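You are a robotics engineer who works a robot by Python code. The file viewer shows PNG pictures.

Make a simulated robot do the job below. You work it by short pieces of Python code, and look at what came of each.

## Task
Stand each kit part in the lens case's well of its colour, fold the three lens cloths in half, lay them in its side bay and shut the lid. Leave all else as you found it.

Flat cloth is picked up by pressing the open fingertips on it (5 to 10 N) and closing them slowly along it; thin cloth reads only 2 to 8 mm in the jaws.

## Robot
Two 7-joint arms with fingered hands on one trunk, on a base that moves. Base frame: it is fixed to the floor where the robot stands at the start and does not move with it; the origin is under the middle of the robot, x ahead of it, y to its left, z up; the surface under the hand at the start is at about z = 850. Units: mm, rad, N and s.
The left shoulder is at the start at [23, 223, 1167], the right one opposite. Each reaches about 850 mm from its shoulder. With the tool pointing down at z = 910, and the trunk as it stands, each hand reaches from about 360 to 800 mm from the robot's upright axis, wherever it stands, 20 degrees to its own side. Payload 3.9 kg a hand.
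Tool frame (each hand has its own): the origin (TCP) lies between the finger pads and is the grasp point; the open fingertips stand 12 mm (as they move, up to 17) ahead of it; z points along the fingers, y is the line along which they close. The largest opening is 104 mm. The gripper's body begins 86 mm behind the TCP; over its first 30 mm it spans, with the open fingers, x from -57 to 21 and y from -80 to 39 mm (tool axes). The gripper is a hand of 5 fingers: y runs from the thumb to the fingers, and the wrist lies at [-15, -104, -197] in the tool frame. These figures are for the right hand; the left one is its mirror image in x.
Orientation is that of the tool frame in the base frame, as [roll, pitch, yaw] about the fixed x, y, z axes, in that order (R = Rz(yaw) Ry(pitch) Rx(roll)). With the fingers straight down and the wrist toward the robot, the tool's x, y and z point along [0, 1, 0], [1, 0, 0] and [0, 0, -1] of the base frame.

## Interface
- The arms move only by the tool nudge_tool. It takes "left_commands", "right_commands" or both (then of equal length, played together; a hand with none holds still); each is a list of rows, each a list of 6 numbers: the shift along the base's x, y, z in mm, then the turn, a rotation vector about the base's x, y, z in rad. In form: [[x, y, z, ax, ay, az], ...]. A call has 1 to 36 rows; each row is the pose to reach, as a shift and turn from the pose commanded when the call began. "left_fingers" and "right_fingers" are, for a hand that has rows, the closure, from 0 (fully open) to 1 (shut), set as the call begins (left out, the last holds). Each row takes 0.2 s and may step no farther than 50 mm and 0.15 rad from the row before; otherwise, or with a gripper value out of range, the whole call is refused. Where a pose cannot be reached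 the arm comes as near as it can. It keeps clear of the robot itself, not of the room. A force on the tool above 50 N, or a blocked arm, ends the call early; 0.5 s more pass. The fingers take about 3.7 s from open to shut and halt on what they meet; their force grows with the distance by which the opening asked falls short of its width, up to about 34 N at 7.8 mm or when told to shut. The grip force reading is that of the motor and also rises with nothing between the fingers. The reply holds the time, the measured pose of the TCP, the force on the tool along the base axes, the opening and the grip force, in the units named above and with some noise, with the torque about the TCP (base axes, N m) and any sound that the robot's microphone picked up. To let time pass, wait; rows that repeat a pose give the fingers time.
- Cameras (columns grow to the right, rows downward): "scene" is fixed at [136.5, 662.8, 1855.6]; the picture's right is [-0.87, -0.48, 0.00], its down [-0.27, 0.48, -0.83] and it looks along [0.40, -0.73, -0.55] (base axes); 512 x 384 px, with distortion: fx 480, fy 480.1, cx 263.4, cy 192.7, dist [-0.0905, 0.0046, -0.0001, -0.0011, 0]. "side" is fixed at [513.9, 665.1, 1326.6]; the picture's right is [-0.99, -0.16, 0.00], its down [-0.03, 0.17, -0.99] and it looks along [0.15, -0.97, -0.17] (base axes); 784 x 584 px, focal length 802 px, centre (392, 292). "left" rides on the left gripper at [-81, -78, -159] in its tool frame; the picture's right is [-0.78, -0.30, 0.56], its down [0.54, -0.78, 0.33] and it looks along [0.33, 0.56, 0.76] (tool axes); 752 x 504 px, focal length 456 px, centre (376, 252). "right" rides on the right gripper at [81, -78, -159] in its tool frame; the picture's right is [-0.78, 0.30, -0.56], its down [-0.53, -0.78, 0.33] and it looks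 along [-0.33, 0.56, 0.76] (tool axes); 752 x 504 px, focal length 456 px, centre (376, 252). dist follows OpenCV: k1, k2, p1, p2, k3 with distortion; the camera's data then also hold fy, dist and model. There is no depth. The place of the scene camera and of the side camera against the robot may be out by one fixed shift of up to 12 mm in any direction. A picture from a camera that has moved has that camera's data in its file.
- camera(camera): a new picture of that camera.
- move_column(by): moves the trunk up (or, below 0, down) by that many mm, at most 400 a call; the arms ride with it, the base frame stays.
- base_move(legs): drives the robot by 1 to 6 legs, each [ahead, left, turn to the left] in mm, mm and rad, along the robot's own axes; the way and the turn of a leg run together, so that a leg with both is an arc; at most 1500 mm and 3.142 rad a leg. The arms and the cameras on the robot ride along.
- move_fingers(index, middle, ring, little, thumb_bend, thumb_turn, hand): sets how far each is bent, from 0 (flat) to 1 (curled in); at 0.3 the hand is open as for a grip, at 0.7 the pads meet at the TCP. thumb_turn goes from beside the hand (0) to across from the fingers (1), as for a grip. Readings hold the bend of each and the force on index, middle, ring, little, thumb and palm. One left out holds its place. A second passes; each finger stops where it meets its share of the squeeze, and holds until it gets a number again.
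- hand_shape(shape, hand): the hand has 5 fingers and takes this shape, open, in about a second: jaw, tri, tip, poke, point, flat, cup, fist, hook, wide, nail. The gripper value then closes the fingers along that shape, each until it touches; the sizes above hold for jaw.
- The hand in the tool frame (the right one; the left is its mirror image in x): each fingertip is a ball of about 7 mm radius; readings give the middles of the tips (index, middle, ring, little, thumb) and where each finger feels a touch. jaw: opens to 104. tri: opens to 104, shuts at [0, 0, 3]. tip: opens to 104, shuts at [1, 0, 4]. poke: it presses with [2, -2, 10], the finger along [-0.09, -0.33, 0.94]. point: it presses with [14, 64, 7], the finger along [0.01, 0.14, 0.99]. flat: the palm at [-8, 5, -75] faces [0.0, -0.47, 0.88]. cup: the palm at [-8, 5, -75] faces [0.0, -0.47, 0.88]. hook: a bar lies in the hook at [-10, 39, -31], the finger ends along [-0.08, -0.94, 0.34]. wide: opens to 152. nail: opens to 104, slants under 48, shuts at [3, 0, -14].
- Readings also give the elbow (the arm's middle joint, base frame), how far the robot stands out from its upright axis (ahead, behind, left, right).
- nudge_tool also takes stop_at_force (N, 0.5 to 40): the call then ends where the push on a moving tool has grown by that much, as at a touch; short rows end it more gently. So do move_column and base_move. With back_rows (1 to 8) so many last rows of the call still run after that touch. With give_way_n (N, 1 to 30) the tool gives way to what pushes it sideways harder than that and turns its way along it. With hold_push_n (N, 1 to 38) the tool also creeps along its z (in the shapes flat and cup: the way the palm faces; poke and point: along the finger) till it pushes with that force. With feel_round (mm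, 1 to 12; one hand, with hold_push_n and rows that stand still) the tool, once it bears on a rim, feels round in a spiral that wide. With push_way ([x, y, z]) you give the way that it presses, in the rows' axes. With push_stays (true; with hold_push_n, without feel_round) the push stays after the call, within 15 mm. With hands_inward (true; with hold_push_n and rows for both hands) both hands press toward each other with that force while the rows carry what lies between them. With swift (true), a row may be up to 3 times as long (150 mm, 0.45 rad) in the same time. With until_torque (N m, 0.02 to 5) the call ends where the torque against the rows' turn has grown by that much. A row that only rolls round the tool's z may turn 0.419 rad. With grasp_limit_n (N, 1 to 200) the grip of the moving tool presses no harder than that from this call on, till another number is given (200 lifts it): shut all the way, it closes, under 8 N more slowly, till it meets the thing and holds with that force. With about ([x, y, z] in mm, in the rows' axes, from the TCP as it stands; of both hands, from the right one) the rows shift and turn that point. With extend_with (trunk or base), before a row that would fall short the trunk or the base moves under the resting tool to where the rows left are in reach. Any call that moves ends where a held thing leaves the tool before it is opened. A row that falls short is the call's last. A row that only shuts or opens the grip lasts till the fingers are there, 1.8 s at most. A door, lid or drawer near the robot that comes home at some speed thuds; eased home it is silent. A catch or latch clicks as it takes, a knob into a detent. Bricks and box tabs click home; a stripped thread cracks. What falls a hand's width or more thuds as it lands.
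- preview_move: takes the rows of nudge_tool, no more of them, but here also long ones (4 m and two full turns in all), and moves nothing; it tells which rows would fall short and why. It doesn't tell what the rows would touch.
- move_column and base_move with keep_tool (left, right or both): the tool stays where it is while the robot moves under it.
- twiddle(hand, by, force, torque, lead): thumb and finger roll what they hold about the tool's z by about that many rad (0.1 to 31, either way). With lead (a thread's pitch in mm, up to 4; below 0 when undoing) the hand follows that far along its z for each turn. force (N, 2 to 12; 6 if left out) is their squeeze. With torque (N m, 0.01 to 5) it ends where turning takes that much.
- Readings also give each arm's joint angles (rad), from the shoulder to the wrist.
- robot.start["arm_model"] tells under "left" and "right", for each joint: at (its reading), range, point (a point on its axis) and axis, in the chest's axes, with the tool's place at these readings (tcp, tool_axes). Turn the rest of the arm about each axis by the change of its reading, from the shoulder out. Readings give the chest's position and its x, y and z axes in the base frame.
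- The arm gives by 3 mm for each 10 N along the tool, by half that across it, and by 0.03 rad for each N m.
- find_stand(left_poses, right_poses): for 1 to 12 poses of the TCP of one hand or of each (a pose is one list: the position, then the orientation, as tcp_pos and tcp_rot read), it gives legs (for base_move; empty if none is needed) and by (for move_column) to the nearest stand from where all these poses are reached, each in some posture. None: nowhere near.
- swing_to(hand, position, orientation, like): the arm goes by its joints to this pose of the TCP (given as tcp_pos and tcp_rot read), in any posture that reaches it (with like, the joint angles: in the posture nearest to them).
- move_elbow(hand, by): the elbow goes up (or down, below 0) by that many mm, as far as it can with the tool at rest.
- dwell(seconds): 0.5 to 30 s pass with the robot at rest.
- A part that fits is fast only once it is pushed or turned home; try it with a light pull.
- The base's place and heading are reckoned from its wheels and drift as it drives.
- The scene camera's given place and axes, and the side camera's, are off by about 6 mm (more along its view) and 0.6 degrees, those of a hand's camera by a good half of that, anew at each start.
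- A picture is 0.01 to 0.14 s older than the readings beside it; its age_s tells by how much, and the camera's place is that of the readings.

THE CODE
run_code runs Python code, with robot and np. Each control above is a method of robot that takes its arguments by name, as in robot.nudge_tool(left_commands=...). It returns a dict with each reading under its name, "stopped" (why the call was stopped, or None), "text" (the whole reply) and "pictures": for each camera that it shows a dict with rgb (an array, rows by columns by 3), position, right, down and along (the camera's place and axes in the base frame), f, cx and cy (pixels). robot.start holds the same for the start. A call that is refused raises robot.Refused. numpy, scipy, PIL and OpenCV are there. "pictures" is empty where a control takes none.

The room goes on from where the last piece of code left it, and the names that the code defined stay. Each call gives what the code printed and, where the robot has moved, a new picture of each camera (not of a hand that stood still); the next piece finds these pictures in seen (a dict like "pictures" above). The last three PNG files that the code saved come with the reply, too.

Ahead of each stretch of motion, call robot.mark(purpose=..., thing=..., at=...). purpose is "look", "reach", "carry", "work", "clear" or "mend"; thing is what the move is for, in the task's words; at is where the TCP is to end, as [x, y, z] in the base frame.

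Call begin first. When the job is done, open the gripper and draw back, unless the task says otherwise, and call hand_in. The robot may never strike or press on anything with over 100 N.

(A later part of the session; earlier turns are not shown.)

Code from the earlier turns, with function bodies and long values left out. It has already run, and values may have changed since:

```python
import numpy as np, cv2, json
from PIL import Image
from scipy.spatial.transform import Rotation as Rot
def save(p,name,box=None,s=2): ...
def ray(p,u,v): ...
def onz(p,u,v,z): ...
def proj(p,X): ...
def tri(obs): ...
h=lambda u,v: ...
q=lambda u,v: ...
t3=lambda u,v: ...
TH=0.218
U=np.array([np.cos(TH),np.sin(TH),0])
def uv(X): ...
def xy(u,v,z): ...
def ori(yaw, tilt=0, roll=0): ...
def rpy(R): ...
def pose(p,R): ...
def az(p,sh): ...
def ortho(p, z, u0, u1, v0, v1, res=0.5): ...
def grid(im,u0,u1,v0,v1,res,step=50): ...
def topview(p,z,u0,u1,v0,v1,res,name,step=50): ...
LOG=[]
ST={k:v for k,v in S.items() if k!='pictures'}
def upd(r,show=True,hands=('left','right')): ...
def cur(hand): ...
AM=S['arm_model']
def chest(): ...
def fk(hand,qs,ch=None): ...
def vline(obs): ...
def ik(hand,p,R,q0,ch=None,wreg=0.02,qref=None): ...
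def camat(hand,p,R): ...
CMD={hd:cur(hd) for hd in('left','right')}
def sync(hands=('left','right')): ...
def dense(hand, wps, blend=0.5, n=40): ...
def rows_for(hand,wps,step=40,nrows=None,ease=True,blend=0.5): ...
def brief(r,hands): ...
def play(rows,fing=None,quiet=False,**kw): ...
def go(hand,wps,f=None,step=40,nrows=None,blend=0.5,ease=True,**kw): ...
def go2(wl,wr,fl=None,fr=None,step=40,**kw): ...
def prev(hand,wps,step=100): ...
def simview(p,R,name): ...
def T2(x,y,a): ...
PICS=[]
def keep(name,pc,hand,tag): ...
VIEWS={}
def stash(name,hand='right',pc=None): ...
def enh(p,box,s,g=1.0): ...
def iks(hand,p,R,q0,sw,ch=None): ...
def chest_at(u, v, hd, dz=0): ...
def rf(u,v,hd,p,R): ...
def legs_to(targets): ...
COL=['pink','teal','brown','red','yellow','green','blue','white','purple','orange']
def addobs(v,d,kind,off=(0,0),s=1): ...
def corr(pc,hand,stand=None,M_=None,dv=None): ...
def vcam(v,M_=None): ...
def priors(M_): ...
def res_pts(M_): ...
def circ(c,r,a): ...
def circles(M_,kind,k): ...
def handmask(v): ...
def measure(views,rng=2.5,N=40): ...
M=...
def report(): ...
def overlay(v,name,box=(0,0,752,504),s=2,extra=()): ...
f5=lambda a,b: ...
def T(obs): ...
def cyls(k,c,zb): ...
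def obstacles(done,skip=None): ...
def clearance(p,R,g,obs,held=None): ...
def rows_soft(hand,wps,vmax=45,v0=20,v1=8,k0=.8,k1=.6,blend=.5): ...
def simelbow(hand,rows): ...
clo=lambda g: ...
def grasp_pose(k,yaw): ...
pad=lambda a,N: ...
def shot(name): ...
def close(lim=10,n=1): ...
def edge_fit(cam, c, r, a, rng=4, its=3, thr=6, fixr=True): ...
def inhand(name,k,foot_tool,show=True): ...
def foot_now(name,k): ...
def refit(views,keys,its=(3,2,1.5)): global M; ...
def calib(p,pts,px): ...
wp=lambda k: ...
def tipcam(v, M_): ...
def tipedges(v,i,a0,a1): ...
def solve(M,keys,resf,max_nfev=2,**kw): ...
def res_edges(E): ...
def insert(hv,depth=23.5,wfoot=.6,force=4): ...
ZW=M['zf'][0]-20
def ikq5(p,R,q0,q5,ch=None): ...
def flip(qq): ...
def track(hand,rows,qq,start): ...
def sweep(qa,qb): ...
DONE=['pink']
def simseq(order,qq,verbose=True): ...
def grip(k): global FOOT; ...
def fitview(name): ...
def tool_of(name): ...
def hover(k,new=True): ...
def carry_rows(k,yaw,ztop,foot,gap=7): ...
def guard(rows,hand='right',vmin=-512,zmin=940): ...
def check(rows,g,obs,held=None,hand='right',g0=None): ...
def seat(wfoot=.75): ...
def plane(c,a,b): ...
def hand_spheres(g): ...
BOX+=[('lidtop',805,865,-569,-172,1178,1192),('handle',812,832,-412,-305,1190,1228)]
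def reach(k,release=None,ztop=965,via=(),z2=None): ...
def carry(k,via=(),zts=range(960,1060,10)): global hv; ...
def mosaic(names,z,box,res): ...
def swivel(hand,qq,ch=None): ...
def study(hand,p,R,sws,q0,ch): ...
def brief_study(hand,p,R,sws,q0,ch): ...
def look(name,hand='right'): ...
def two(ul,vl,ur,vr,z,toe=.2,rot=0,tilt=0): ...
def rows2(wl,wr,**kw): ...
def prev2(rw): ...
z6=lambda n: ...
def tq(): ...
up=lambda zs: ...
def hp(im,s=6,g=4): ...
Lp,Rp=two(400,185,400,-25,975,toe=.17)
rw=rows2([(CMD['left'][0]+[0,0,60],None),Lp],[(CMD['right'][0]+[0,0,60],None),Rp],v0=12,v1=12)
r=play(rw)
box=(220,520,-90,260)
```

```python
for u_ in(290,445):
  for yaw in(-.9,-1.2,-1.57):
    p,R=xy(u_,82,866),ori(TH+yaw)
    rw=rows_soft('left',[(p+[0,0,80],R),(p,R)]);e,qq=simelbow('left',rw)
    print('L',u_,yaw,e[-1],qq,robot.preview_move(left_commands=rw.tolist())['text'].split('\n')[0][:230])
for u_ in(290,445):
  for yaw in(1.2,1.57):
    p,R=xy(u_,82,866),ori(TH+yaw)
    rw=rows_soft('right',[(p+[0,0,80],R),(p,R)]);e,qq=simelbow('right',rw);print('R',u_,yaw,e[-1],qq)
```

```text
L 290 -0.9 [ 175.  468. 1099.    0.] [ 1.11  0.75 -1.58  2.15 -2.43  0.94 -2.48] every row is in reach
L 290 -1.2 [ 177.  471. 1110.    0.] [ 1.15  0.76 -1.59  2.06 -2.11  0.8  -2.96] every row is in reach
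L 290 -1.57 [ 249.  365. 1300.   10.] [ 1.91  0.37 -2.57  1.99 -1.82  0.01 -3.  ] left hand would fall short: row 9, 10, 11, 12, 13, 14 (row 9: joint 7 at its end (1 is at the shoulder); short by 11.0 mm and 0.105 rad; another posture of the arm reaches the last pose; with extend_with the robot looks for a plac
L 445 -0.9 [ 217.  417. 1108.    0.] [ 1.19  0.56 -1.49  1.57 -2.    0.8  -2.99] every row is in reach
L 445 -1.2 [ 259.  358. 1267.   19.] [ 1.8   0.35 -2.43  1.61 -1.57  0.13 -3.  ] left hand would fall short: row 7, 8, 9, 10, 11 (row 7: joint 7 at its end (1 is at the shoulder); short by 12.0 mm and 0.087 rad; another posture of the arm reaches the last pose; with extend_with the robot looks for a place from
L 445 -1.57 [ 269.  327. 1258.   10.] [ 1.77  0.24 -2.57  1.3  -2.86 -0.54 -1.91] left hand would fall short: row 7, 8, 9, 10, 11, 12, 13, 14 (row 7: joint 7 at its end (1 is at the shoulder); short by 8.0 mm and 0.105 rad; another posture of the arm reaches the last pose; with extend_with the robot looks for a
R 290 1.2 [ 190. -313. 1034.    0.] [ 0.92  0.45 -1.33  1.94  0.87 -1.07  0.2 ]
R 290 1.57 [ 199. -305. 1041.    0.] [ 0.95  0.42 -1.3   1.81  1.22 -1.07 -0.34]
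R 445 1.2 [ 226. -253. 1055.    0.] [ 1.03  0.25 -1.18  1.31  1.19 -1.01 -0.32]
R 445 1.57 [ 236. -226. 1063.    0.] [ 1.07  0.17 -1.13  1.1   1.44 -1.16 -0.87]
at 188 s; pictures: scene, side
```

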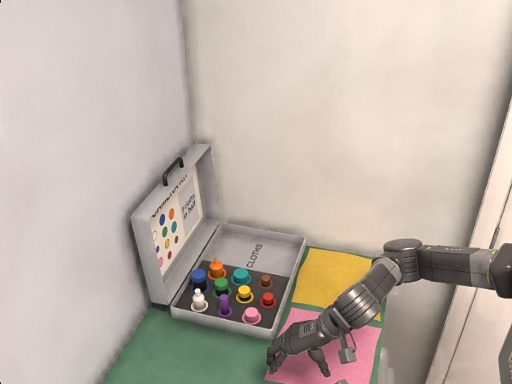

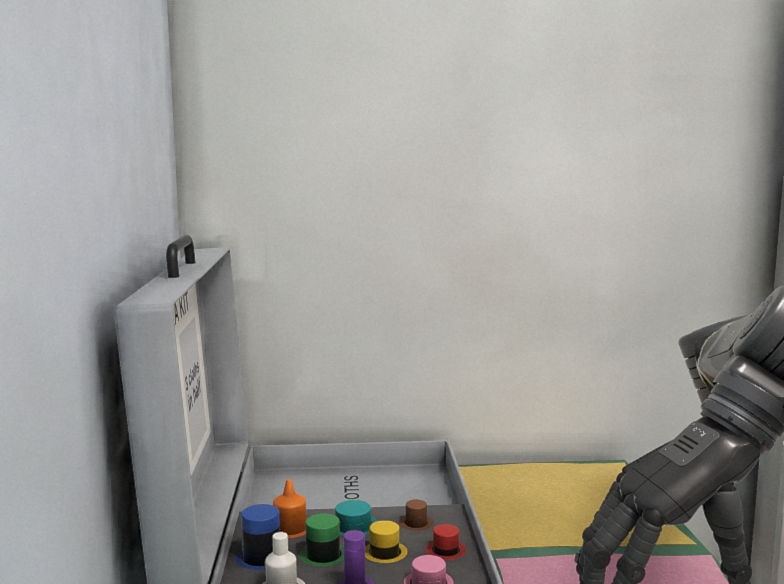

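```python
import inspect
P={}
for cn in ['scene','side','left','right']:
    P[cn]=robot.camera(camera=cn)['pictures'][cn]
from PIL import Image
im=Image.new('RGB',(1504,504))
im.paste(Image.fromarray(P['left']['rgb']),(0,0)); im.paste(Image.fromarray(P['right']['rgb']),(752,0)); im.save('hands.png')
Image.fromarray(P['scene']['rgb']).resize((1024,768),Image.LANCZOS).save('scene.png')
Image.fromarray(P['side']['rgb']).save('side.png')
```

```text
at 188 s; pictures: hands.png, scene.png, side.png
```

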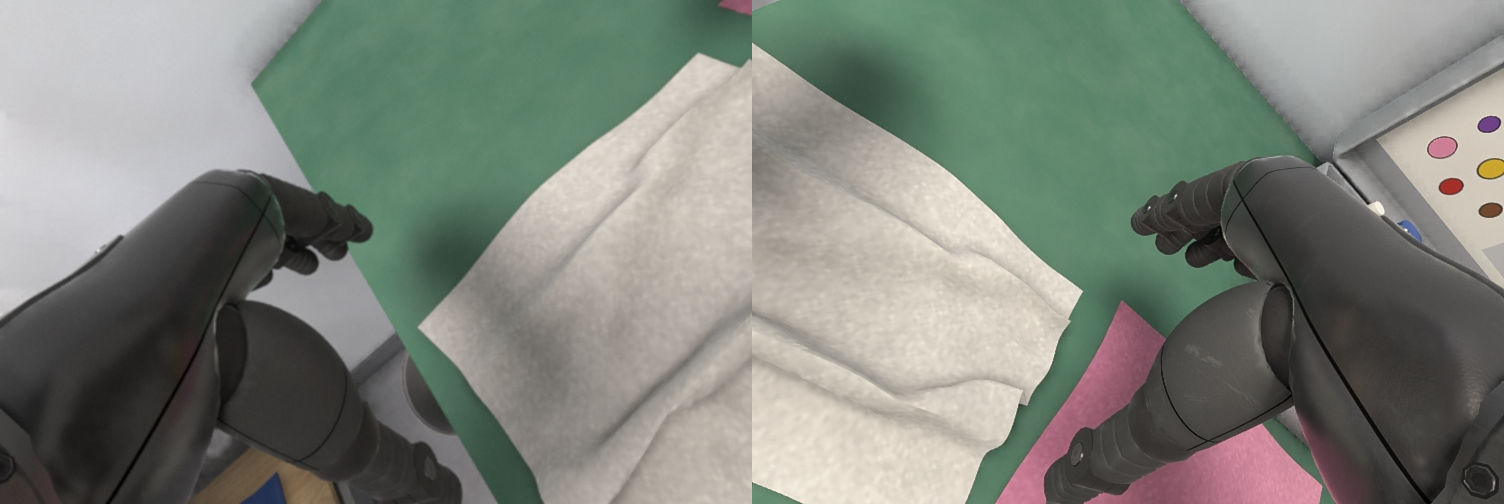

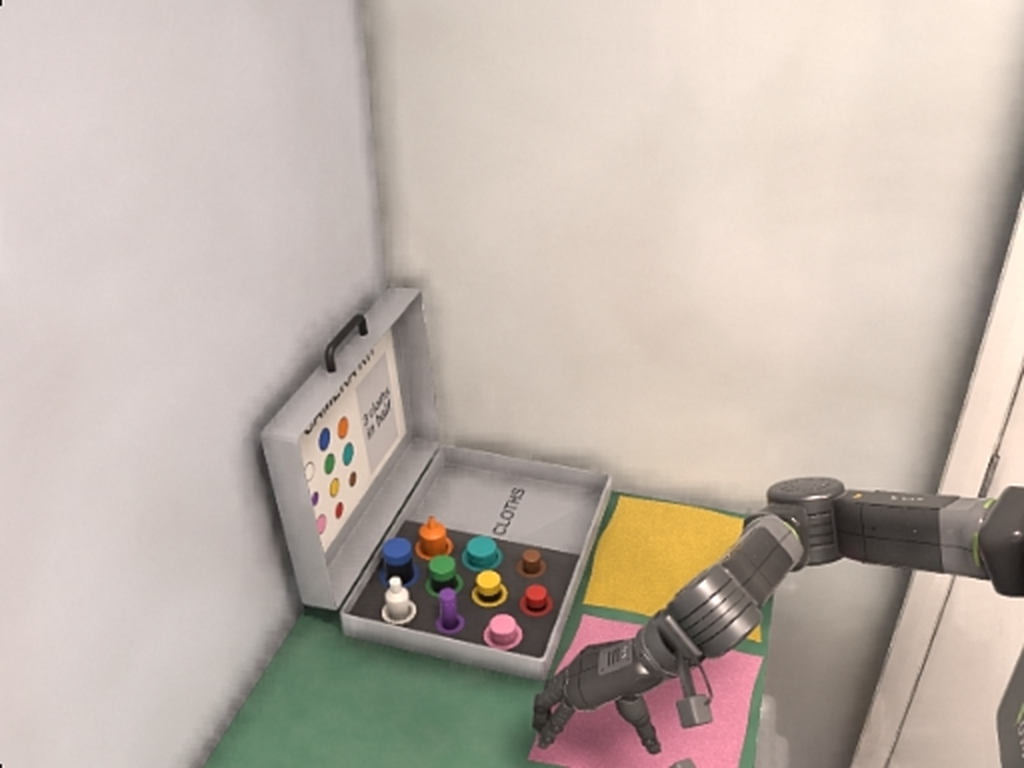

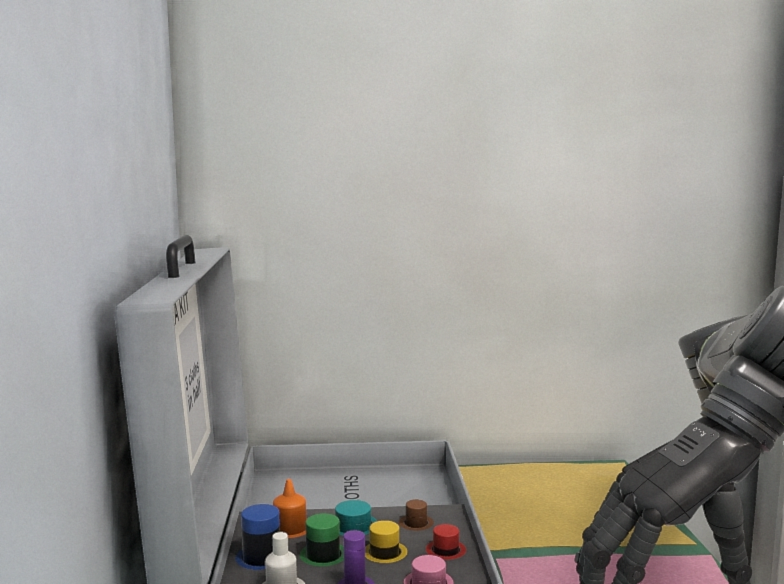

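```python
last=None
for L in LOG:
    b=L.get('robot x, y, heading')
    if b is None: continue
    key=(round(b[0]),round(b[1]),round(b[2],2),tuple(np.round(np.array(L['chest position'])/10)))
    if key!=last or L.get('stopped'):
        ex=[l for l in L['text'].split('\n') if not l.startswith(('clock','left_','right_','trunk','robot x','stands out','chest'))]
        print(round(L['clock'],1),uv([b[0],b[1],0])[:2].round(),round(b[2]-TH,3),L.get('stands out'),L.get('trunk travel left (down, up)'),np.round(L['chest position']),' | '.join(ex)[:260])
    last=key
print(ST['chest axes'])
for hd in ('left','right'):
    p,R,pts=fk(hd,ST[hd+'_joint angles']);print(hd,uv(np.array(pts)).round(),AM[hd]['range'])
    print(np.linalg.norm(pts[3]-pts[1]),np.linalg.norm(pts[5]-pts[3]))
print(DONE if 'DONE' in globals() else None)
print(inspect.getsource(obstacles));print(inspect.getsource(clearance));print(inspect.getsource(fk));print(BOX)
```

```text
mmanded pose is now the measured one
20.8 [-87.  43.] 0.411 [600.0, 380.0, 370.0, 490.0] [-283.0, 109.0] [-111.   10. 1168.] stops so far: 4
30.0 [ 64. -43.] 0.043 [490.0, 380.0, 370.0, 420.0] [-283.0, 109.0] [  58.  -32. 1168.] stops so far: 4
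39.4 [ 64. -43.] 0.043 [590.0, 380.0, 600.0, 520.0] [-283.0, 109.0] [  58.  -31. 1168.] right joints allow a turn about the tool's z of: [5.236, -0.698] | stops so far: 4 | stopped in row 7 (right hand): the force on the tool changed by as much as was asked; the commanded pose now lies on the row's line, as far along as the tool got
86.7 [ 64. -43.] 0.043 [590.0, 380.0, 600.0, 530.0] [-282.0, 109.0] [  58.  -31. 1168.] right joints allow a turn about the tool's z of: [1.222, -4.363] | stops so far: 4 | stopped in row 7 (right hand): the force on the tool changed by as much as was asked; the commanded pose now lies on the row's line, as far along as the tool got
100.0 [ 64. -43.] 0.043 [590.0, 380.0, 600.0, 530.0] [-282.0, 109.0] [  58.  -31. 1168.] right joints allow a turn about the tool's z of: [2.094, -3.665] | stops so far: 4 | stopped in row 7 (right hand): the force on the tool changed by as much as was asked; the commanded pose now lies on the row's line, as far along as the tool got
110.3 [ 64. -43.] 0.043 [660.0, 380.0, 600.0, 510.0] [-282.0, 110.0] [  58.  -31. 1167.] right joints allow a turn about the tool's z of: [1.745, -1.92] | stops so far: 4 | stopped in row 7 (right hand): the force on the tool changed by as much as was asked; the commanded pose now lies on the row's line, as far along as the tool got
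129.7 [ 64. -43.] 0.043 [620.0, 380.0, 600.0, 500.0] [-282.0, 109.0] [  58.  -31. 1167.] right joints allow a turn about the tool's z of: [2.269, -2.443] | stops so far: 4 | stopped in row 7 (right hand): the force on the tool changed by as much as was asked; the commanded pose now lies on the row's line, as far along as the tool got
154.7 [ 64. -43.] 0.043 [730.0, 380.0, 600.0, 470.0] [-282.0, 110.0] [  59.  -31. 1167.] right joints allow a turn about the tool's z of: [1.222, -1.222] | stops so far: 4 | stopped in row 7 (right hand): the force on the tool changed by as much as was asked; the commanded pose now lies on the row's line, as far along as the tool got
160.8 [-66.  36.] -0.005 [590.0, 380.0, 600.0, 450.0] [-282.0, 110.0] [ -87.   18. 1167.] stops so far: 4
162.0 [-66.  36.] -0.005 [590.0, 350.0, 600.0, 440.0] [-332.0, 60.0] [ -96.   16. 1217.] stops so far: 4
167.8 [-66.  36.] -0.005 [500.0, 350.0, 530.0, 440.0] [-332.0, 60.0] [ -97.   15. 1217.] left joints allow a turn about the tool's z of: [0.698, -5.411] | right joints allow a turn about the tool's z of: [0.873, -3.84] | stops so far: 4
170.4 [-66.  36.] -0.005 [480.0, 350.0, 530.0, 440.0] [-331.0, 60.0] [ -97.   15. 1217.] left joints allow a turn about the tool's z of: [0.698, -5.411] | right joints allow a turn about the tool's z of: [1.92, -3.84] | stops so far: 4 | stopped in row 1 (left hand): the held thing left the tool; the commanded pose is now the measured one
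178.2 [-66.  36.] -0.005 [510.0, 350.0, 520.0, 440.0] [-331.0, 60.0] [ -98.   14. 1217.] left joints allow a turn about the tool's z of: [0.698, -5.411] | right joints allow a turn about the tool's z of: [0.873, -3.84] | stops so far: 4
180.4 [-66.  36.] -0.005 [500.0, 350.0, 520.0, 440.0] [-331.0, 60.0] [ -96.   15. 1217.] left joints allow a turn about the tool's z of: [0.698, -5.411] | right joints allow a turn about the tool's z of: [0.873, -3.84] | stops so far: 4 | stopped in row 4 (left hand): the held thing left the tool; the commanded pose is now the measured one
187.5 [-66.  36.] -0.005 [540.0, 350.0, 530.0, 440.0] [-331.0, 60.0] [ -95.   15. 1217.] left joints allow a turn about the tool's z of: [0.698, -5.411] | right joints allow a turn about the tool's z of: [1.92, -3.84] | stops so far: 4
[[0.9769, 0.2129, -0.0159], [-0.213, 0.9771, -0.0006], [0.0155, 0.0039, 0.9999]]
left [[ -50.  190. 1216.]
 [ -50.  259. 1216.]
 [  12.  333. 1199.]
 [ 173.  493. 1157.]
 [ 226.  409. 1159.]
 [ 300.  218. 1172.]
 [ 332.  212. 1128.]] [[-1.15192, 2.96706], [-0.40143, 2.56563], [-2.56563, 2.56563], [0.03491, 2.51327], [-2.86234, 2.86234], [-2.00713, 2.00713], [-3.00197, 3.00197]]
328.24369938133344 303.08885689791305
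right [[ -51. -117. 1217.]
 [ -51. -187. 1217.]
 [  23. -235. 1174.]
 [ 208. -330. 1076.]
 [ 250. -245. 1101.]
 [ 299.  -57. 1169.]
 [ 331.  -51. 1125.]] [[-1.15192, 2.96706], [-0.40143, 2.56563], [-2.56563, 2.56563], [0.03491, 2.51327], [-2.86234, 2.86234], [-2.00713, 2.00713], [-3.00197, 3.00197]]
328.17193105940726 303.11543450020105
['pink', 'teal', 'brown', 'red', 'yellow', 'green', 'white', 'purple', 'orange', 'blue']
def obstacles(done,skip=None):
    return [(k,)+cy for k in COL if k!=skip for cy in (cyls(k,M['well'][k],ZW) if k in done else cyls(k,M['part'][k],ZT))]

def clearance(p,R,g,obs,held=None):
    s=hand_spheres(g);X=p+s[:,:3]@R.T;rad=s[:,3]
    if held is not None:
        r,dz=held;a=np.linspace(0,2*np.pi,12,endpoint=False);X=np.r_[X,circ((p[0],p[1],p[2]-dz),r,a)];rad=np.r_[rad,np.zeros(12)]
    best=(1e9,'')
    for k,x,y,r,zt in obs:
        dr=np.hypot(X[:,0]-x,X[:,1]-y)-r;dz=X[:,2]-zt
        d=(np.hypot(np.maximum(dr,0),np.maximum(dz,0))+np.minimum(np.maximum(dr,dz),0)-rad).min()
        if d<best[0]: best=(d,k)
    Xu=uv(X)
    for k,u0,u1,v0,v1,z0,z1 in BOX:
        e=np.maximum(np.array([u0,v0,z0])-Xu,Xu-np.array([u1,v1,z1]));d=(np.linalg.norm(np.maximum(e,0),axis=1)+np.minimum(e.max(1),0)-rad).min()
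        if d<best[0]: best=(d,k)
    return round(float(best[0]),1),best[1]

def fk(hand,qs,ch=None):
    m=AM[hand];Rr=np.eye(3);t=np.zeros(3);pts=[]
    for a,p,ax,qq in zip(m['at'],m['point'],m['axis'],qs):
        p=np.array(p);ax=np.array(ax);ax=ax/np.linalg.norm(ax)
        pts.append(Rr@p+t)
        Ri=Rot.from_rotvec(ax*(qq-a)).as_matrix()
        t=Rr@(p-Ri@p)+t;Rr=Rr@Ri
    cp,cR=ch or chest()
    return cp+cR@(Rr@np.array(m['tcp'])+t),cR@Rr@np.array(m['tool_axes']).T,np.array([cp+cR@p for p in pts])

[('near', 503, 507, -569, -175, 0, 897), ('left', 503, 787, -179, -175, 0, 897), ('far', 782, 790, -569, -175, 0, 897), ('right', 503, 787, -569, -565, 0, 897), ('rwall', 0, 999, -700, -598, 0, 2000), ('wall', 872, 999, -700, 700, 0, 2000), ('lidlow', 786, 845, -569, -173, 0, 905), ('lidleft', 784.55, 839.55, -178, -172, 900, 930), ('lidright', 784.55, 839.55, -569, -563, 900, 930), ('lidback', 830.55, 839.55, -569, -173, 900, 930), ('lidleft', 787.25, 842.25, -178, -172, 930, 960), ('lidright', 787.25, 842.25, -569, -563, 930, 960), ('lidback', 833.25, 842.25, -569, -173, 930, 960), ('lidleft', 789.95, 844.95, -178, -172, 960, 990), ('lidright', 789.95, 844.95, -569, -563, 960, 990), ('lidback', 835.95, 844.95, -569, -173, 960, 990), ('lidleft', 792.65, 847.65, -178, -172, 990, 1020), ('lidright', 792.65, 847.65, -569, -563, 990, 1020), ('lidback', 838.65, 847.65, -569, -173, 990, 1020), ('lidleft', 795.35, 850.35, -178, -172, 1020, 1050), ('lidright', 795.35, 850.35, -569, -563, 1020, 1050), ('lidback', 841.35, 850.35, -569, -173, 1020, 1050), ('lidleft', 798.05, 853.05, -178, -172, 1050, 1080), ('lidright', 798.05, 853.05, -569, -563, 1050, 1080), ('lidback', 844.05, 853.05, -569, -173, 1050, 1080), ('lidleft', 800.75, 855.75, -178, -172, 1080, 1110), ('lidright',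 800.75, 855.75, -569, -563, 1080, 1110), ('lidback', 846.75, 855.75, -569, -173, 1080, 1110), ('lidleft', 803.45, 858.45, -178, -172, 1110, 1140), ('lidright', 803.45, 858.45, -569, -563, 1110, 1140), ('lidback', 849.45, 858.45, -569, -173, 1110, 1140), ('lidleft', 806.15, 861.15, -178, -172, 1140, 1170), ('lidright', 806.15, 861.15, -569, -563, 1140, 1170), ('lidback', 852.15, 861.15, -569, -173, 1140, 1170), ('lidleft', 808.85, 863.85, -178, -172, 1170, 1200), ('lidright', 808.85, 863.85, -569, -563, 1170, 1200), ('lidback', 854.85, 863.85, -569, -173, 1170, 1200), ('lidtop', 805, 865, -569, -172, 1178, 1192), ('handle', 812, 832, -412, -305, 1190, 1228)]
at 188 s; pictures: none, as the robot has not moved
```

```python
for L in LOG:
    if L['clock']>31: break
    b=L.get('robot x, y, heading')
    ex=[l for l in L['text'].split('\n') if not l.startswith(('clock','left_','right_','trunk','robot x','stands out','chest'))]
    print(round(L['clock'],1),uv([b[0],b[1],0])[:2].round(),round(b[2]-TH,3),L.get('stands out'),uv(L['right_elbow']).round(),uv(L['left_elbow']).round(),' | '.join(ex)[:500])
print(list(VIEWS.keys()))
print({k:uv([*M['well'][k][:2],0]).round() for k in COL})
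```

```text
3.0 [12. -1.] -0.158 [620.0, 380.0, 410.0, 510.0] [ -50. -433. 1417.] [ 365.  278. 1296.] stops so far: 1 | stopped in leg 1: the robot was blocked (the scanner: something stands in an arm's way); the commanded pose is now the measured one
6.9 [12. -1.] -0.158 [490.0, 380.0, 370.0, 510.0] [ -50. -433. 1416.] [ 255.  254. 1435.] left joints allow a turn about the tool's z of: [1.222, -0.349] | stops so far: 1
7.8 [12. -1.] -0.158 [490.0, 380.0, 370.0, 510.0] [ -50. -433. 1416.] [ 255.  254. 1435.] stops so far: 1
8.7 [12. -1.] -0.158 [490.0, 380.0, 370.0, 520.0] [ -45. -438. 1414.] [ 255.  255. 1435.] right joints allow a turn about the tool's z of: [1.745, -0.349] | the right forearm leant on something, up to 14 N | stops so far: 2 | stopped in row 3 (right hand): the arm was blocked (forearm on something outside); the commanded pose is now the measured one
11.9 [21.  3.] -0.131 [490.0, 380.0, 370.0, 520.0] [ -30. -435. 1413.] [ 254.  265. 1435.] the right forearm leant on something, up to 20 N | stops so far: 3 | stopped in leg 1: the robot was blocked (no touch is felt); the commanded pose is now the measured one
15.6 [23. 39.] -0.135 [490.0, 380.0, 370.0, 520.0] [ -29. -395. 1413.] [ 254.  305. 1435.] the right forearm leant on something, up to 12 N | stops so far: 4 | stopped in leg 1: the robot was blocked (the scanner: something stands in the base's way); the commanded pose is now the measured one
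18.0 [23. 39.] -0.135 [600.0, 380.0, 370.0, 490.0] [ 170. -391. 1363.] [ 254.  305. 1436.] right joints allow a turn about the tool's z of: [0.524, -0.349] | stops so far: 4
20.8 [-87.  43.] 0.411 [600.0, 380.0, 370.0, 490.0] [ 263. -251. 1363.] [ -27.  388. 1436.] stops so far: 4
24.4 [-87.  43.] 0.411 [520.0, 380.0, 370.0, 590.0] [ 257. -362. 1077.] [ -27.  388. 1435.] stops so far: 4
30.0 [ 64. -43.] 0.043 [490.0, 380.0, 370.0, 420.0] [ 388. -381. 1066.] [ 252.  258. 1436.] stops so far: 4
['r0', 'l0', 'r1', 'l1', 'l2', 'r2', 'r3', 'r4', 'r5', 'r6', 'r7', 'r8', 'g_pink', 'c_pink', 'h_pink', 'o_pink', 'a_teal', 'g_teal', 'c_teal', 'h_teal', 'g_brown', 'c_brown', 'h_brown', 'g_red', 'c_red', 'h_red', 'g_yellow', 'c_yellow', 'h_yellow', 'g_green', 'c_green', 'h_green', 'g_white', 'c_white', 'h_white', 'g_purple', 'c_purple', 'h_purple', 'g_orange', 'c_orange', 'h_orange', 'g_blue', 'c_blue', 'h_blue', 'o_blue', 'w0', 'w1', 'w1l', 'w2', 'w3', 'w3l', 'w4', 'w4l', 'w5', 'w5l', 'w6', 'w6l', 'w7', 'w7l']
{'pink': array([ 568., -218.,    0.]), 'teal': array([ 644., -351.,    0.]), 'brown': array([ 569., -352.,    0.]), 'red': array([ 542., -285.,    0.]), 'yellow': array([ 610., -284.,    0.]), 'green': array([ 677., -284.,    0.]), 'blue': array([ 745., -283.,    0.]), 'white': array([ 718., -216.,    0.]), 'purple': array([ 643., -217.,    0.]), 'orange': array([ 719., -350.,    0.])}
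at 188 s; pictures: none, as the robot has not moved
```

```python
def sheet(names,fn,cols=2):
    rows=(len(names)+cols-1)//cols
    im=Image.new('RGB',(752*cols,504*rows))
    for i,n in enumerate(names):
        a=np.ascontiguousarray(VIEWS[n]['pic']['rgb']).copy();cv2.putText(a,n,(10,30),0,1,(255,0,0),2)
        im.paste(Image.fromarray(a),(752*(i%cols),504*(i//cols)))
    im.save(fn)
sheet(['r0','l0','r1','l1','l2','r2'],'s1.png')
sheet(['r3','r4','r5','w0','w1l','w1'],'s2.png')
print(len(PICS),[(k,round(st['clock'])) for k,_,_,st in PICS][:20])
```

```text
0 []
at 188 s; pictures: s1.png, s2.png
```

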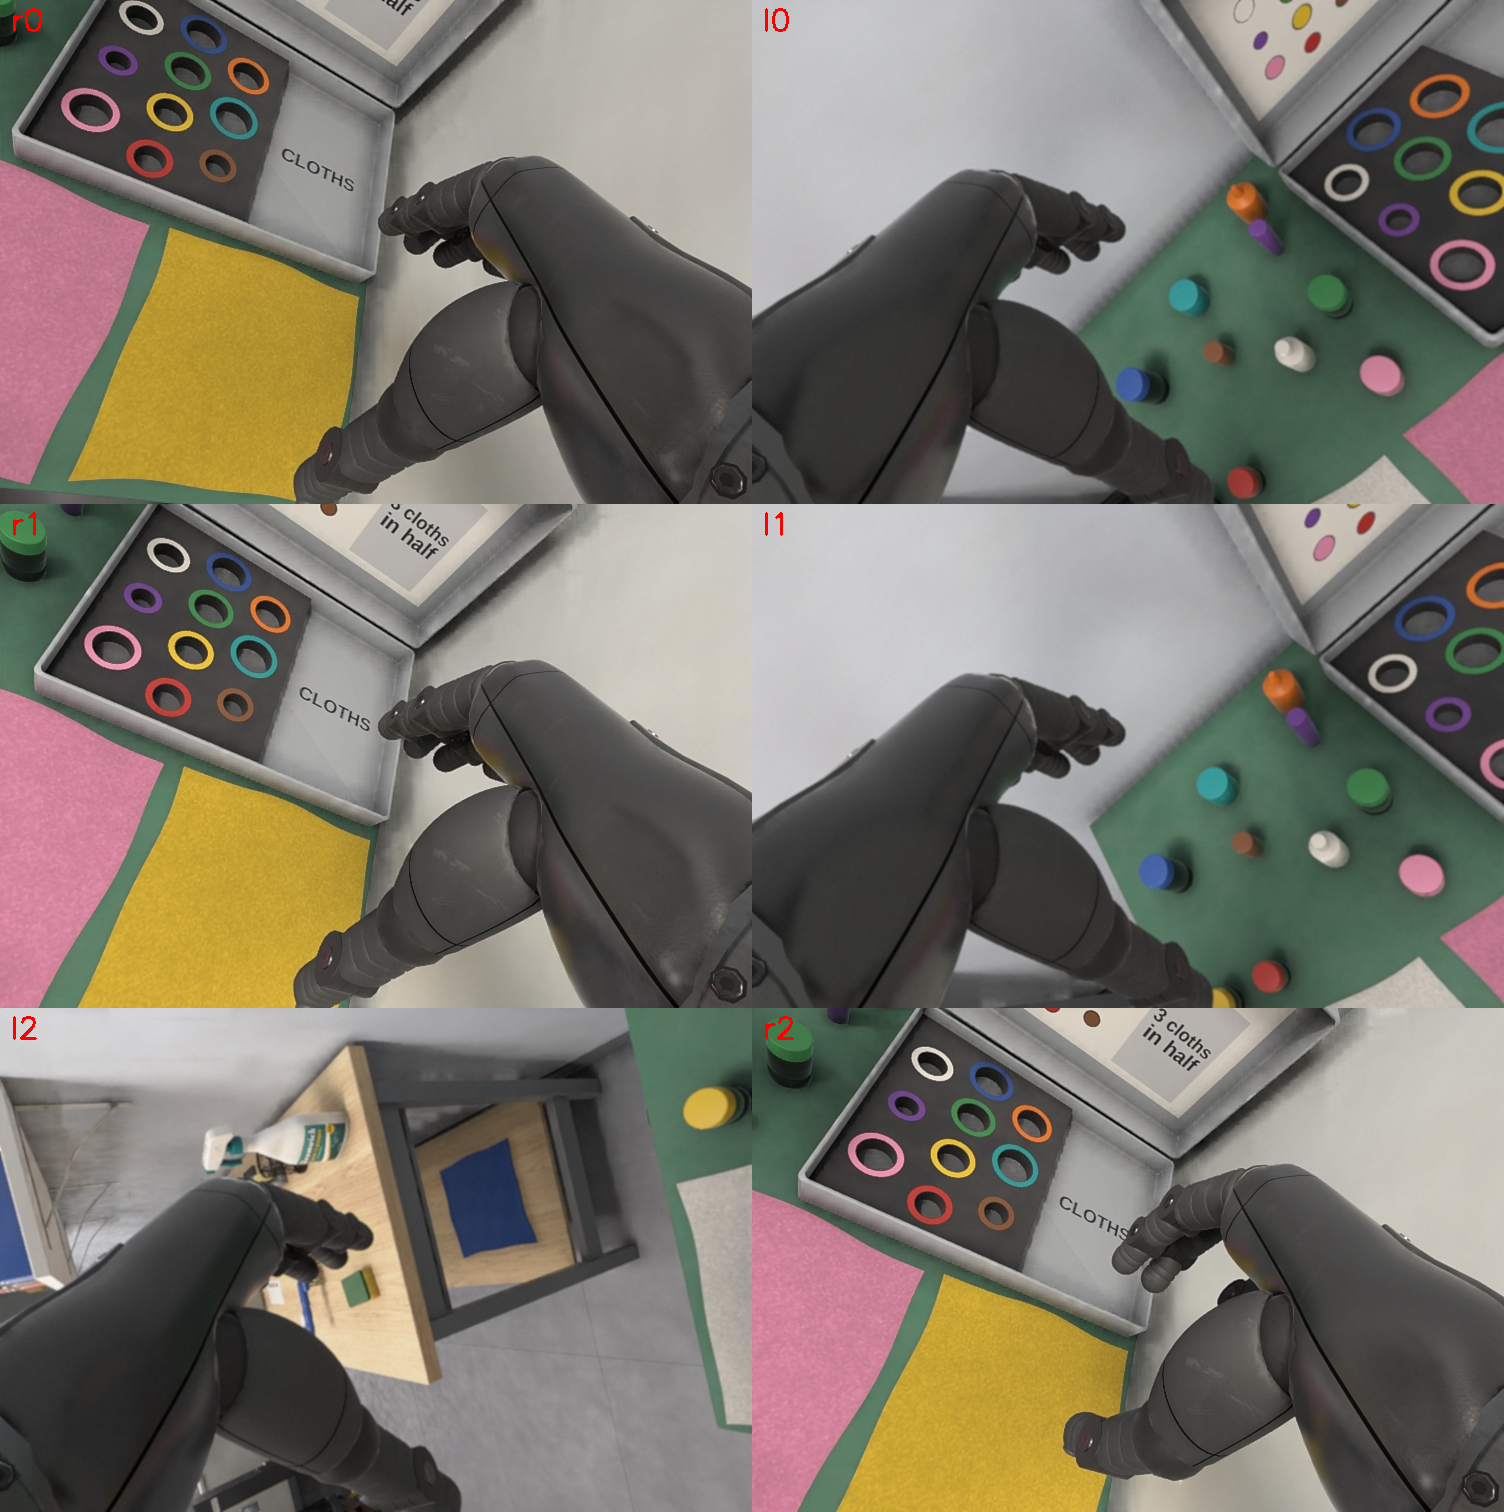

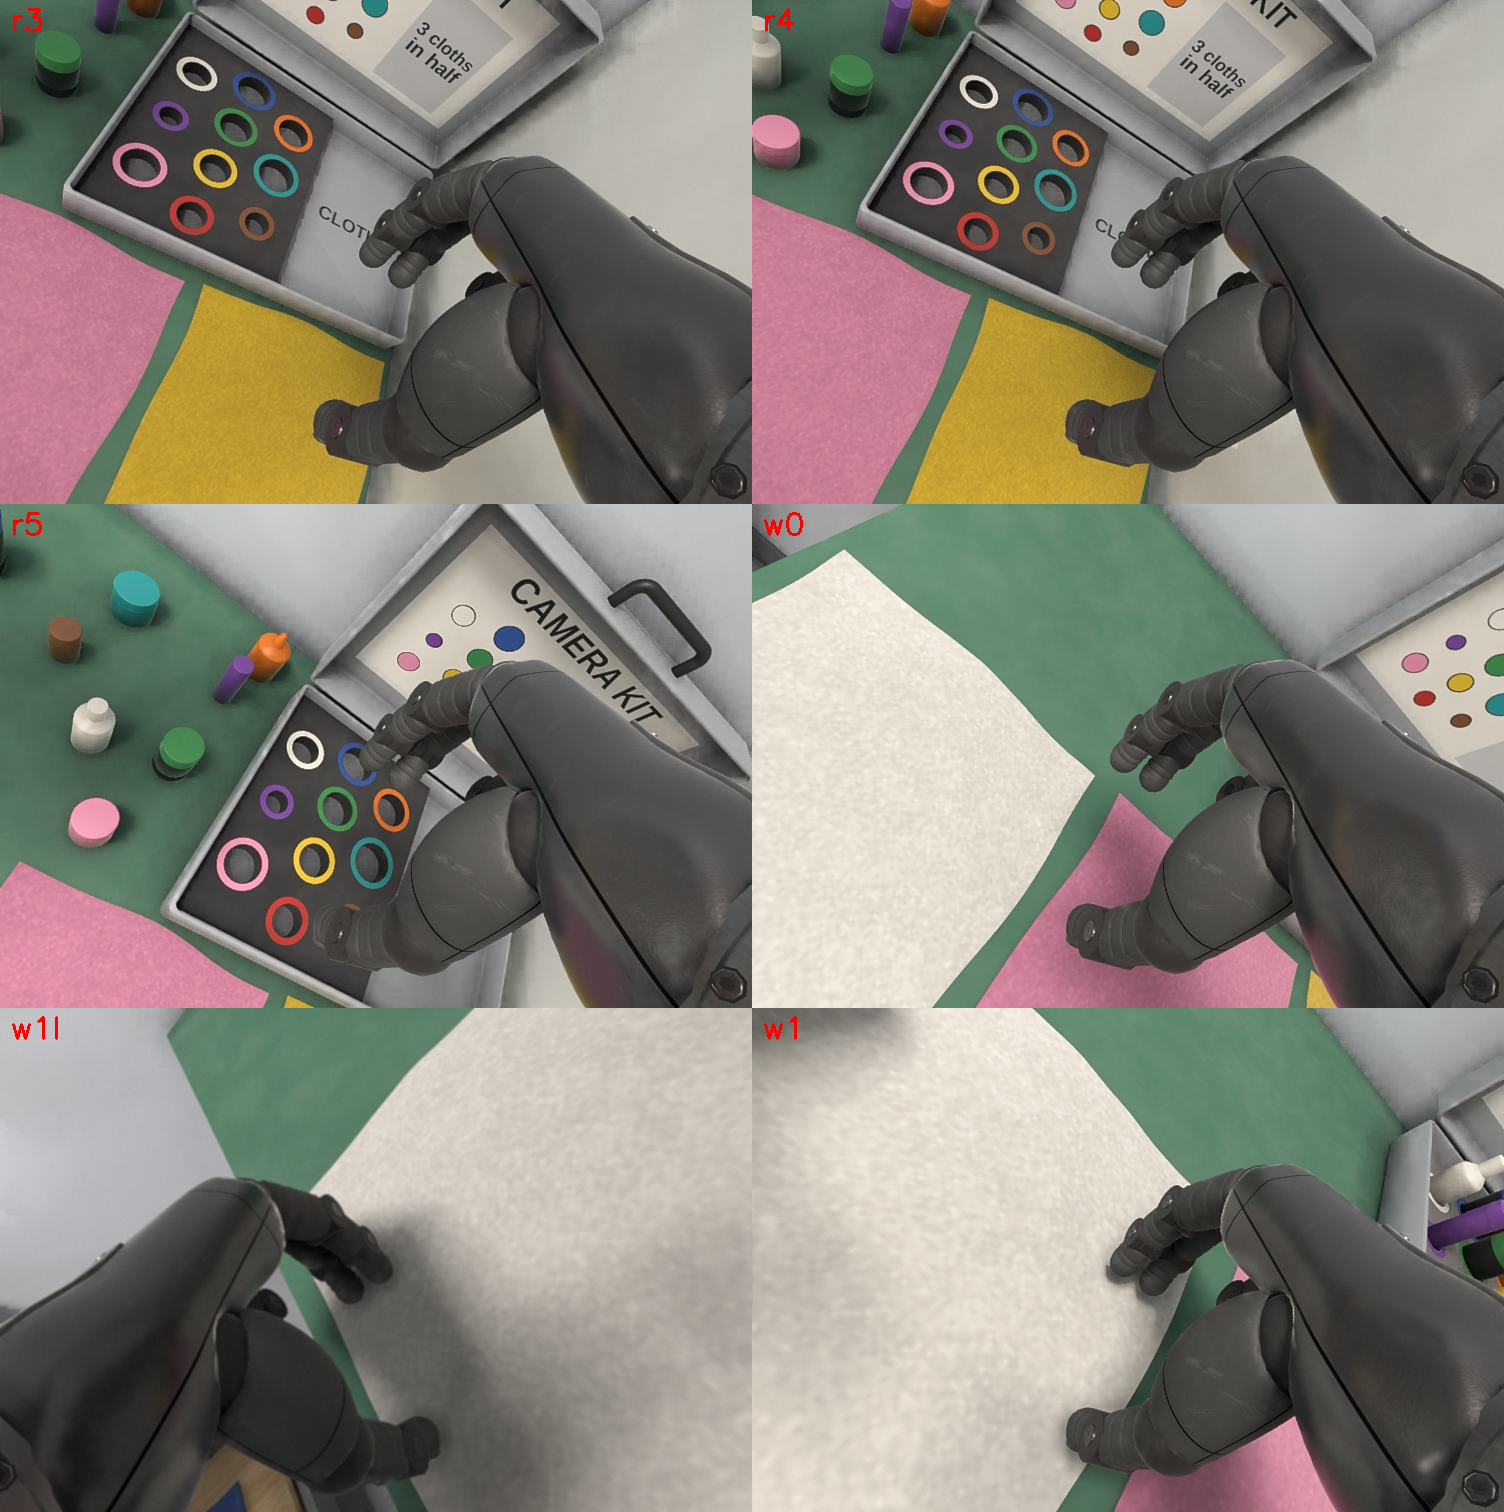

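```python
def lean(a,R): return Rot.from_rotvec(-U*a).as_matrix()@R   # a>0: hand body leans to the left (+V)
print(uv(-lean(.5,ori(TH-1.57))[:,2]).round(2))
WR={'right':np.array([-15,-104,-197.]),'left':np.array([15,-104,-197.])}
def chest_at2(u,v,hd,dz=0):
    Rb=Rot.from_euler('z',TH+hd).as_matrix();Rc=Rot.from_euler('z',-(TH-.005)).as_matrix()@np.array(ST['chest axes']).T
    return xy(u,v,0)+Rb@np.array([-15-dz*.17,0,1167+dz]),Rb@Rc
def shoulder(hd,ch): return fk(hd,ST[hd+'_joint angles'],ch)[2][1]
print(uv(shoulder('left',chest_at2(-66,36,-.005,50))),uv(shoulder('right',chest_at2(-66,36,-.005,50))))
for hd in ('left','right'):
    p,R,pts=fk(hd,ST[hd+'_joint angles']);print(hd,(R.T@(pts[5]-p)).round(),(R.T@(pts[6]-p)).round())
print({k:(uv([*M['well'][k][:2],0])[:2].round(),[(round(c_[2],1),round(c_[3])) for c_ in cyls(k,M['well'][k],ZW)]) for k in ('orange','teal','brown','blue','green','yellow','red','white','purple')})
def keyposes(yl,yr,ul=730,ur=542):
    return [((xy(ul,v,z),lean(a,ori(TH+yl))),(xy(ur,v,z),lean(a,ori(TH+yr)))) for v,z,a in((-530,1010,.5),(-545,965,.5),(-440,882,.4))]
for yl,yr in((-1.0,-1.0),(-1.3,-1.1),(-1.7,-1.3)):
    print('yaw',yl,yr)
    for b in [(64,-43,-.5),(64,-100,-.5),(64,-100,-.7),(40,-100,-.7),(40,-100,-.85),(40,-60,-.85),(20,-100,-1.0),(40,-140,-.7),(20,-140,-.85)]:
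        ch=chest_at2(*b,0);out=[]
        for kp in keyposes(yl,yr):
            out.append([int(np.linalg.norm(fk(hd,ST[hd+'_joint angles'])[0]*0+p+R@(lambda f:f[1].T@(f[2][5]-f[0]))(fk(hd,ST[hd+'_joint angles']))-shoulder(hd,ch))) for hd,(p,R) in zip(('left','right'),kp)])
        print('  ',b,out)
```

```text
[0.   0.48 0.88]
[ -49.57   260.093 1216.652] [ -51.07  -186.025 1217.297]
left [  15. -104. -197.] [  15.  -71. -153.]
right [ -15. -104. -197.] [ -15.  -71. -153.]
{'orange': (array([ 719., -350.]), [(np.float64(19.2), 913), (7.5, 937)]), 'teal': (array([ 644., -351.]), [(np.float64(21.1), 899)]), 'brown': (array([ 569., -352.]), [(np.float64(12.6), 901)]), 'blue': (array([ 745., -283.]), [(np.float64(19.9), 928)]), 'green': (array([ 677., -284.]), [(np.float64(17.8), 917)]), 'yellow': (array([ 610., -284.]), [(np.float64(16.1), 906)]), 'red': (array([ 542., -285.]), [(np.float64(14.1), 900)]), 'white': (array([ 718., -216.]), [(np.float64(15.4), 911), (7.5, 935)]), 'purple': (array([ 643., -217.]), [(np.float64(10.6), 933)])}
yaw -1.0 -1.0
   (64, -43, -0.5) [[698, 507], [712, 515], [661, 513]]
   (64, -100, -0.5) [[659, 497], [673, 503], [627, 512]]
   (64, -100, -0.7) [[614, 539], [628, 545], [583, 549]]
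   (40, -100, -0.7) [[632, 563], [646, 569], [602, 573]]
   (40, -100, -0.85) [[599, 592], [613, 598], [571, 599]]
   (40, -60, -0.85) [[625, 600], [639, 607], [593, 602]]
   (20, -100, -1.0) [[583, 639], [596, 645], [558, 642]]
   (40, -140, -0.7) [[607, 559], [620, 563], [581, 574]]
   (20, -140, -0.85) [[591, 606], [604, 611], [567, 618]]
yaw -1.3 -1.1
   (64, -43, -0.5) [[715, 514], [729, 522], [680, 521]]
   (64, -100, -0.5) [[678, 505], [691, 511], [647, 521]]
   (64, -100, -0.7) [[633, 547], [646, 553], [604, 558]]
   (40, -100, -0.7) [[651, 570], [665, 576], [623, 581]]
   (40, -100, -0.85) [[619, 599], [632, 606], [592, 607]]
   (40, -60, -0.85) [[643, 607], [657, 614], [613, 610]]
   (20, -100, -1.0) [[604, 646], [616, 652], [580, 650]]
   (40, -140, -0.7) [[628, 567], [640, 571], [603, 583]]
   (20, -140, -0.85) [[612, 614], [624, 619], [590, 627]]
yaw -1.7 -1.3
   (64, -43, -0.5) [[748, 531], [761, 538], [714, 539]]
   (64, -100, -0.5) [[712, 523], [725, 529], [683, 540]]
   (64, -100, -0.7) [[667, 564], [680, 570], [639, 577]]
   (40, -100, -0.7) [[686, 588], [699, 594], [659, 600]]
   (40, -100, -0.85) [[654, 616], [666, 622], [628, 626]]
   (40, -60, -0.85) [[677, 623], [690, 630], [648, 628]]
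   (20, -100, -1.0) [[640, 662], [652, 669], [617, 669]]
   (40, -140, -0.7) [[664, 585], [676, 590], [640, 602]]
   (20, -140, -0.85) [[649, 632], [660, 637], [628, 646]]
at 188 s; pictures: none, as the robot has not moved
```

```python
HH=('left','right')
def hs_jaw(hd,g):
    # rough spheres of the jaw hand (right; mirrored for left), opening g
    k=g/104.;S_=[]
    for x,zt in((6,4),(-11,4),(-27,0),(-42,-12-7*k)):
        yt=7+53*k
        S_+= [(x,yt,zt,8),(x,yt+13-6*k,zt-20,9),(x,28+36*k,zt-45,11),(x,26+14*k,-72,14)]
    yt=-8-52*k
    S_+=[(0,yt,3,8),(0,yt-10+10*k,-20,11),(-2,-30-25*k,-45,13),(-6,-36-10*k,-72,17),(-10,-36,-100,24)]
    S_+=[(x,y,z,r_) for x in(-44,-15,10) for y,z,r_ in((14,-85,15),(0,-100,16),(-14,-115,17),(-28,-130,18))]+[(-15,-50,-135,38),(-15,-70,-160,44),(-15,-104,-197,56),(84,-84,-168,31),(45,-90,-178,16)]
    S_=np.array(S_,float)
    if hd=='left': S_[:,0]*=-1
    return S_
def body(hd,qq,ch,g):
    p,R,pts=fk(hd,qq,ch);s_=hs_jaw(hd,g);X=np.c_[p+s_[:,:3]@R.T,s_[:,3]];nh=len(X)
    A=[np.r_[pts[5]+(pts[3]-pts[5])*t,48+14*t] for t in(.2,.4,.6,.8)]+[np.r_[pts[3],75]]+[np.r_[pts[3]+(pts[1]-pts[3])*t,62] for t in(.25,.5,.75,1)]
    return np.vstack([X,A]),nh
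ROOM=[('table',224,858,-591,228,0,851),('cab',-900,25,-900,-500,0,2200),('foam',507,784,-398,-179,0,878)]
def envclear(X,skip=()):
    best=(1e9,'',0);Xu=uv(X[:,:3]);rad=X[:,3]
    for k,x,y,r_,zt in obstacles(DONE):
        dr=np.hypot(X[:,0]-x,X[:,1]-y)-r_;dz=X[:,2]-zt;d=(np.hypot(np.maximum(dr,0),np.maximum(dz,0))+np.minimum(np.maximum(dr,dz),0)-rad)
        if d.min()<best[0]: best=(d.min(),k,d.argmin())
    for k,u0,u1,v0,v1,z0,z1 in BOX+ROOM:
        if k in skip: continue
        e=np.maximum(np.array([u0,v0,z0])-Xu,Xu-np.array([u1,v1,z1]));d=(np.linalg.norm(np.maximum(e,0),axis=1)+np.minimum(e.max(1),0)-rad)
        if d.min()<best[0]: best=(d.min(),k,d.argmin())
    return f"{best[0]:.0f}{best[1]}#{best[2]}"
def report(Q,ch,g=3,tag='',errs=None):
    B={hd:body(hd,Q[hd],ch,g) for hd in HH};a,b=B['left'][0],B['right'][0]
    D=np.linalg.norm(a[:,None,:3]-b[None,:,:3],axis=2)-a[:,None,3]-b[None,:,3];i,j=np.unravel_index(D.argmin(),D.shape)
    print(tag,f"self {D.min():.0f} ({i},{j})")
    for hd in HH:
        X,nh=B[hd];print('     ',hd[0],Q[hd].round(2),'sw%.2f'%swivel(hd,Q[hd],ch),'el',uv(X[nh+4,:3]).round(),'hand',envclear(X[:nh],('table',)),'arm',envclear(X[nh:]),'' if errs is None else 'err %.0f'%errs[hd])
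from scipy.spatial.transform import Slerp
def interp(a,b,t): return a[0]+(b[0]-a[0])*t,Slerp([0,1],Rot.from_matrix([a[1],b[1]]))(t).as_matrix()
def track(Q,tg,b0,b1=None,n=8):
    # arms from Q to the tool poses tg while the base goes b0->b1 (u,v,heading,dz)
    b1=b0 if b1 is None else b1;Q=dict(Q);E={}
    for hd in HH:
        st=fk(hd,Q[hd],chest_at2(*b0))[:2];E[hd]=0
        for t in np.arange(1,n+1)/n:
            ch=chest_at2(*(np.array(b0)+(np.array(b1)-np.array(b0))*t));p,R=interp(st,tg[hd] if tg and tg.get(hd) is not None else st,t)
            Q[hd],e1,e2=ik(hd,p,R,Q[hd]);Q[hd],e1,e2=Q[hd],e1,e2
    return Q,E
def track(Q,tg,b0,b1=None,n=8):
    b1=b0 if b1 is None else b1;Q=dict(Q);E={}
    for hd in HH:
        st=fk(hd,Q[hd],chest_at2(*b0))[:2];E[hd]=0
        for t in np.arange(1,n+1)/n:
            ch=chest_at2(*(np.array(b0)+(np.array(b1)-np.array(b0))*t));p,R=interp(st,tg[hd] if tg and tg.get(hd) is not None else st,t)
            Q[hd],e1,e2=ik(hd,p,R,Q[hd],ch);E[hd]=max(E[hd],e1+100*e2)
    return Q,E
def PP(ul,vl,yl,ur,vr,yr,z,a=0,tilt=0): return {'left':(xy(ul,vl,z),lean(a,ori(TH+yl,tilt))),'right':(xy(ur,vr,z),lean(a,ori(TH+yr,tilt)))}
Qn={hd:np.array(ST[hd+'_joint angles']) for hd in HH}
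bG=(-66,36,0,50);bP=(-60,-90,-.25,50);bB=(55,-110,-.78,50)
report(Qn,chest_at2(*bG),104,'now')
Q=dict(Qn);Q['right']=iks('right',*cur('right'),Q['right'],.45)[0];report(Q,chest_at2(*bG),104,'elbow down');report(Q,chest_at2(*bP),104,'at P')
def step(Q,tg,b,tag,g=3,b1=None):
    Q,E=track(Q,tg,b,b1);report(Q,chest_at2(*(b1 or b)),g,tag,E);return Q
Q=step(Q,PP(359,-88,-.21,359,-282,.21,862),bP,'pick',104)
Q=step(Q,PP(359,-88,-.21,359,-282,.21,1010),bP,'lift')
Q=step(Q,PP(540,-150,-.6,385,-267,-.45,1075,.1),bP,'fwd')
report(Q,chest_at2(*bB),3,'at B');print([uv(fk(hd,Q[hd],chest_at2(*bB))[0]).round() for hd in HH])
Q=step(Q,PP(735,-525,-1.05,541,-525,-1.0,1030,.35),bB,'over')
Q=step(Q,PP(735,-545,-1.05,541,-545,-1.0,965,.35),bB,'touch')
Q=step(Q,PP(735,-442,-1.05,541,-442,-1.0,885,.4),bB,'end')
Q=step(Q,PP(600,-457,-1.2,400,-457,-1.2,1000,.1),bB,'back',104)
Q=step(Q,PP(460,-457,-1.5,266,-457,-1.25,862,0),bB,'yellow',104)
```

```text
now self 11 (36,36)
      l [ 1.31  0.86 -1.39  2.08 -2.3   1.31 -2.05] sw1.44 el [ 171.  495. 1157.] hand 350near#0 arm 271table#0 
      r [ 1.06  0.5  -1.11  1.99  0.63 -1.6   1.03] sw1.10 el [ 210. -328. 1077.] hand 151near#12 arm 151table#4 
elbow down self 12 (36,36)
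      l [ 1.31  0.86 -1.39  2.08 -2.3   1.31 -2.05] sw1.44 el [ 171.  495. 1157.] hand 350near#0 arm 271table#0 
      r [ 0.65  0.16 -0.58  1.99  0.23 -1.84  0.52] sw0.45 el [ 156. -227.  965.] hand 149near#12 arm 58table#4 
at P self 12 (36,36)
      l [ 1.31  0.86 -1.39  2.08 -2.3   1.31 -2.05] sw1.44 el [ 283.  296. 1157.] hand 108near#0 arm 238table#4 
      r [ 0.65  0.16 -0.58  1.99  0.23 -1.84  0.52] sw0.45 el [  90. -399.  965.] hand 88near#0 arm 45cab#4 
pick self 3 (36,36)
      l [ 1.05  0.68 -1.54  2.12 -2.73  1.49 -1.61] sw1.37 el [ 281.  250. 1081.] hand 95near#1 arm 156table#4 err 0
      r [ 0.42  0.34 -0.58  1.93  0.39 -1.42  0.25] sw0.54 el [  11. -440.  937.] hand 61near#13 arm -15cab#4 err 0
lift self 3 (36,36)
      l [ 1.32  0.67 -1.32  2.26 -2.34  1.74 -1.67] sw1.34 el [ 309.  242. 1149.] hand 184near#0 arm 224table#4 err 0
      r [ 0.72  0.28 -0.49  2.06  0.55 -1.84  0.33] sw0.51 el [  93. -441.  986.] hand 164near#4 arm 15cab#4 err 0
fwd self 18 (36,36)
      l [ 1.44  0.54 -1.19  1.49 -2.04  1.23 -2.55] sw1.25 el [ 328.  199. 1180.] hand 164purple#4 arm 254table#4 err 0
      r [ 1.37  0.35 -1.16  1.91  0.73 -2.01  1.36] sw1.21 el [ 176. -477. 1159.] hand 197near#0 arm 43cab#5 err 0
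at B self 18 (36,36)
      l [ 1.44  0.54 -1.19  1.49 -2.04  1.23 -2.55] sw1.25 el [ 536.  -57. 1180.] hand 97rwall#2 arm 218lidtop#4 
      r [ 1.37  0.35 -1.16  1.91  0.73 -2.01  1.36] sw1.21 el [  63. -563. 1159.] hand 57rwall#14 arm -54cab#5 
[array([ 542., -465., 1075.]), array([ 349., -488., 1075.])]
over self 16 (38,36)
      l [ 1.52  0.41 -1.55  0.74 -1.57  0.55 -3.  ] sw1.55 el [ 521.  -98. 1196.] hand 53lidright#10 arm 112lidtop#0 err 19
      r [ 1.44 -0.12 -1.42  1.    0.4  -1.54  1.24] sw1.35 el [ 180. -461. 1173.] hand 37rwall#13 arm 59cab#5 err 0
touch self 12 (38,36)
      l [ 1.43  0.33 -1.6   0.64 -1.57  0.42 -3.  ] sw1.60 el [ 507. -120. 1167.] hand 41rwall#1 arm 132lidtop#0 err 30
      r [ 1.35 -0.12 -1.47  0.92  0.35 -1.41  1.29] sw1.36 el [ 175. -458. 1142.] hand 17rwall#13 arm 58cab#5 err 0
end self 26 (38,36)
      l [ 1.29  0.61 -1.65  0.95 -1.57  0.22 -3.  ] sw1.69 el [ 534.  -27. 1134.] hand 8orange#20 arm 68purple#0 err 17
      r [ 1.19 -0.3  -1.6   0.85  0.22 -1.49  1.48] sw1.33 el [ 193. -394. 1097.] hand 3near#12 arm 104cab#6 err 0
back self 13 (36,36)
      l [ 1.62  0.61 -1.72  1.36 -1.8   0.75 -2.66] sw1.69 el [ 543.  -36. 1222.] hand 69rwall#1 arm 185lidtop#0 err 0
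      r [ 1.25  0.15 -1.29  1.71  0.49 -2.01  1.6 ] sw1.17 el [ 110. -518. 1114.] hand 59rwall#13 arm -8cab#5 err 0
yellow self -4 (36,36)
      l [ 1.42  0.48 -1.83  1.51 -2.06  0.65 -2.57] sw1.73 el [ 527.  -73. 1163.] hand -9near#12 arm 134near#0 err 0
      r [ 0.92  0.51 -1.41  2.07  0.35 -1.89  1.82] sw1.17 el [ -22. -545. 1038.] hand 55rwall#13 arm -120cab#4 err 0
at 188 s; pictures: none, as the robot has not moved
```

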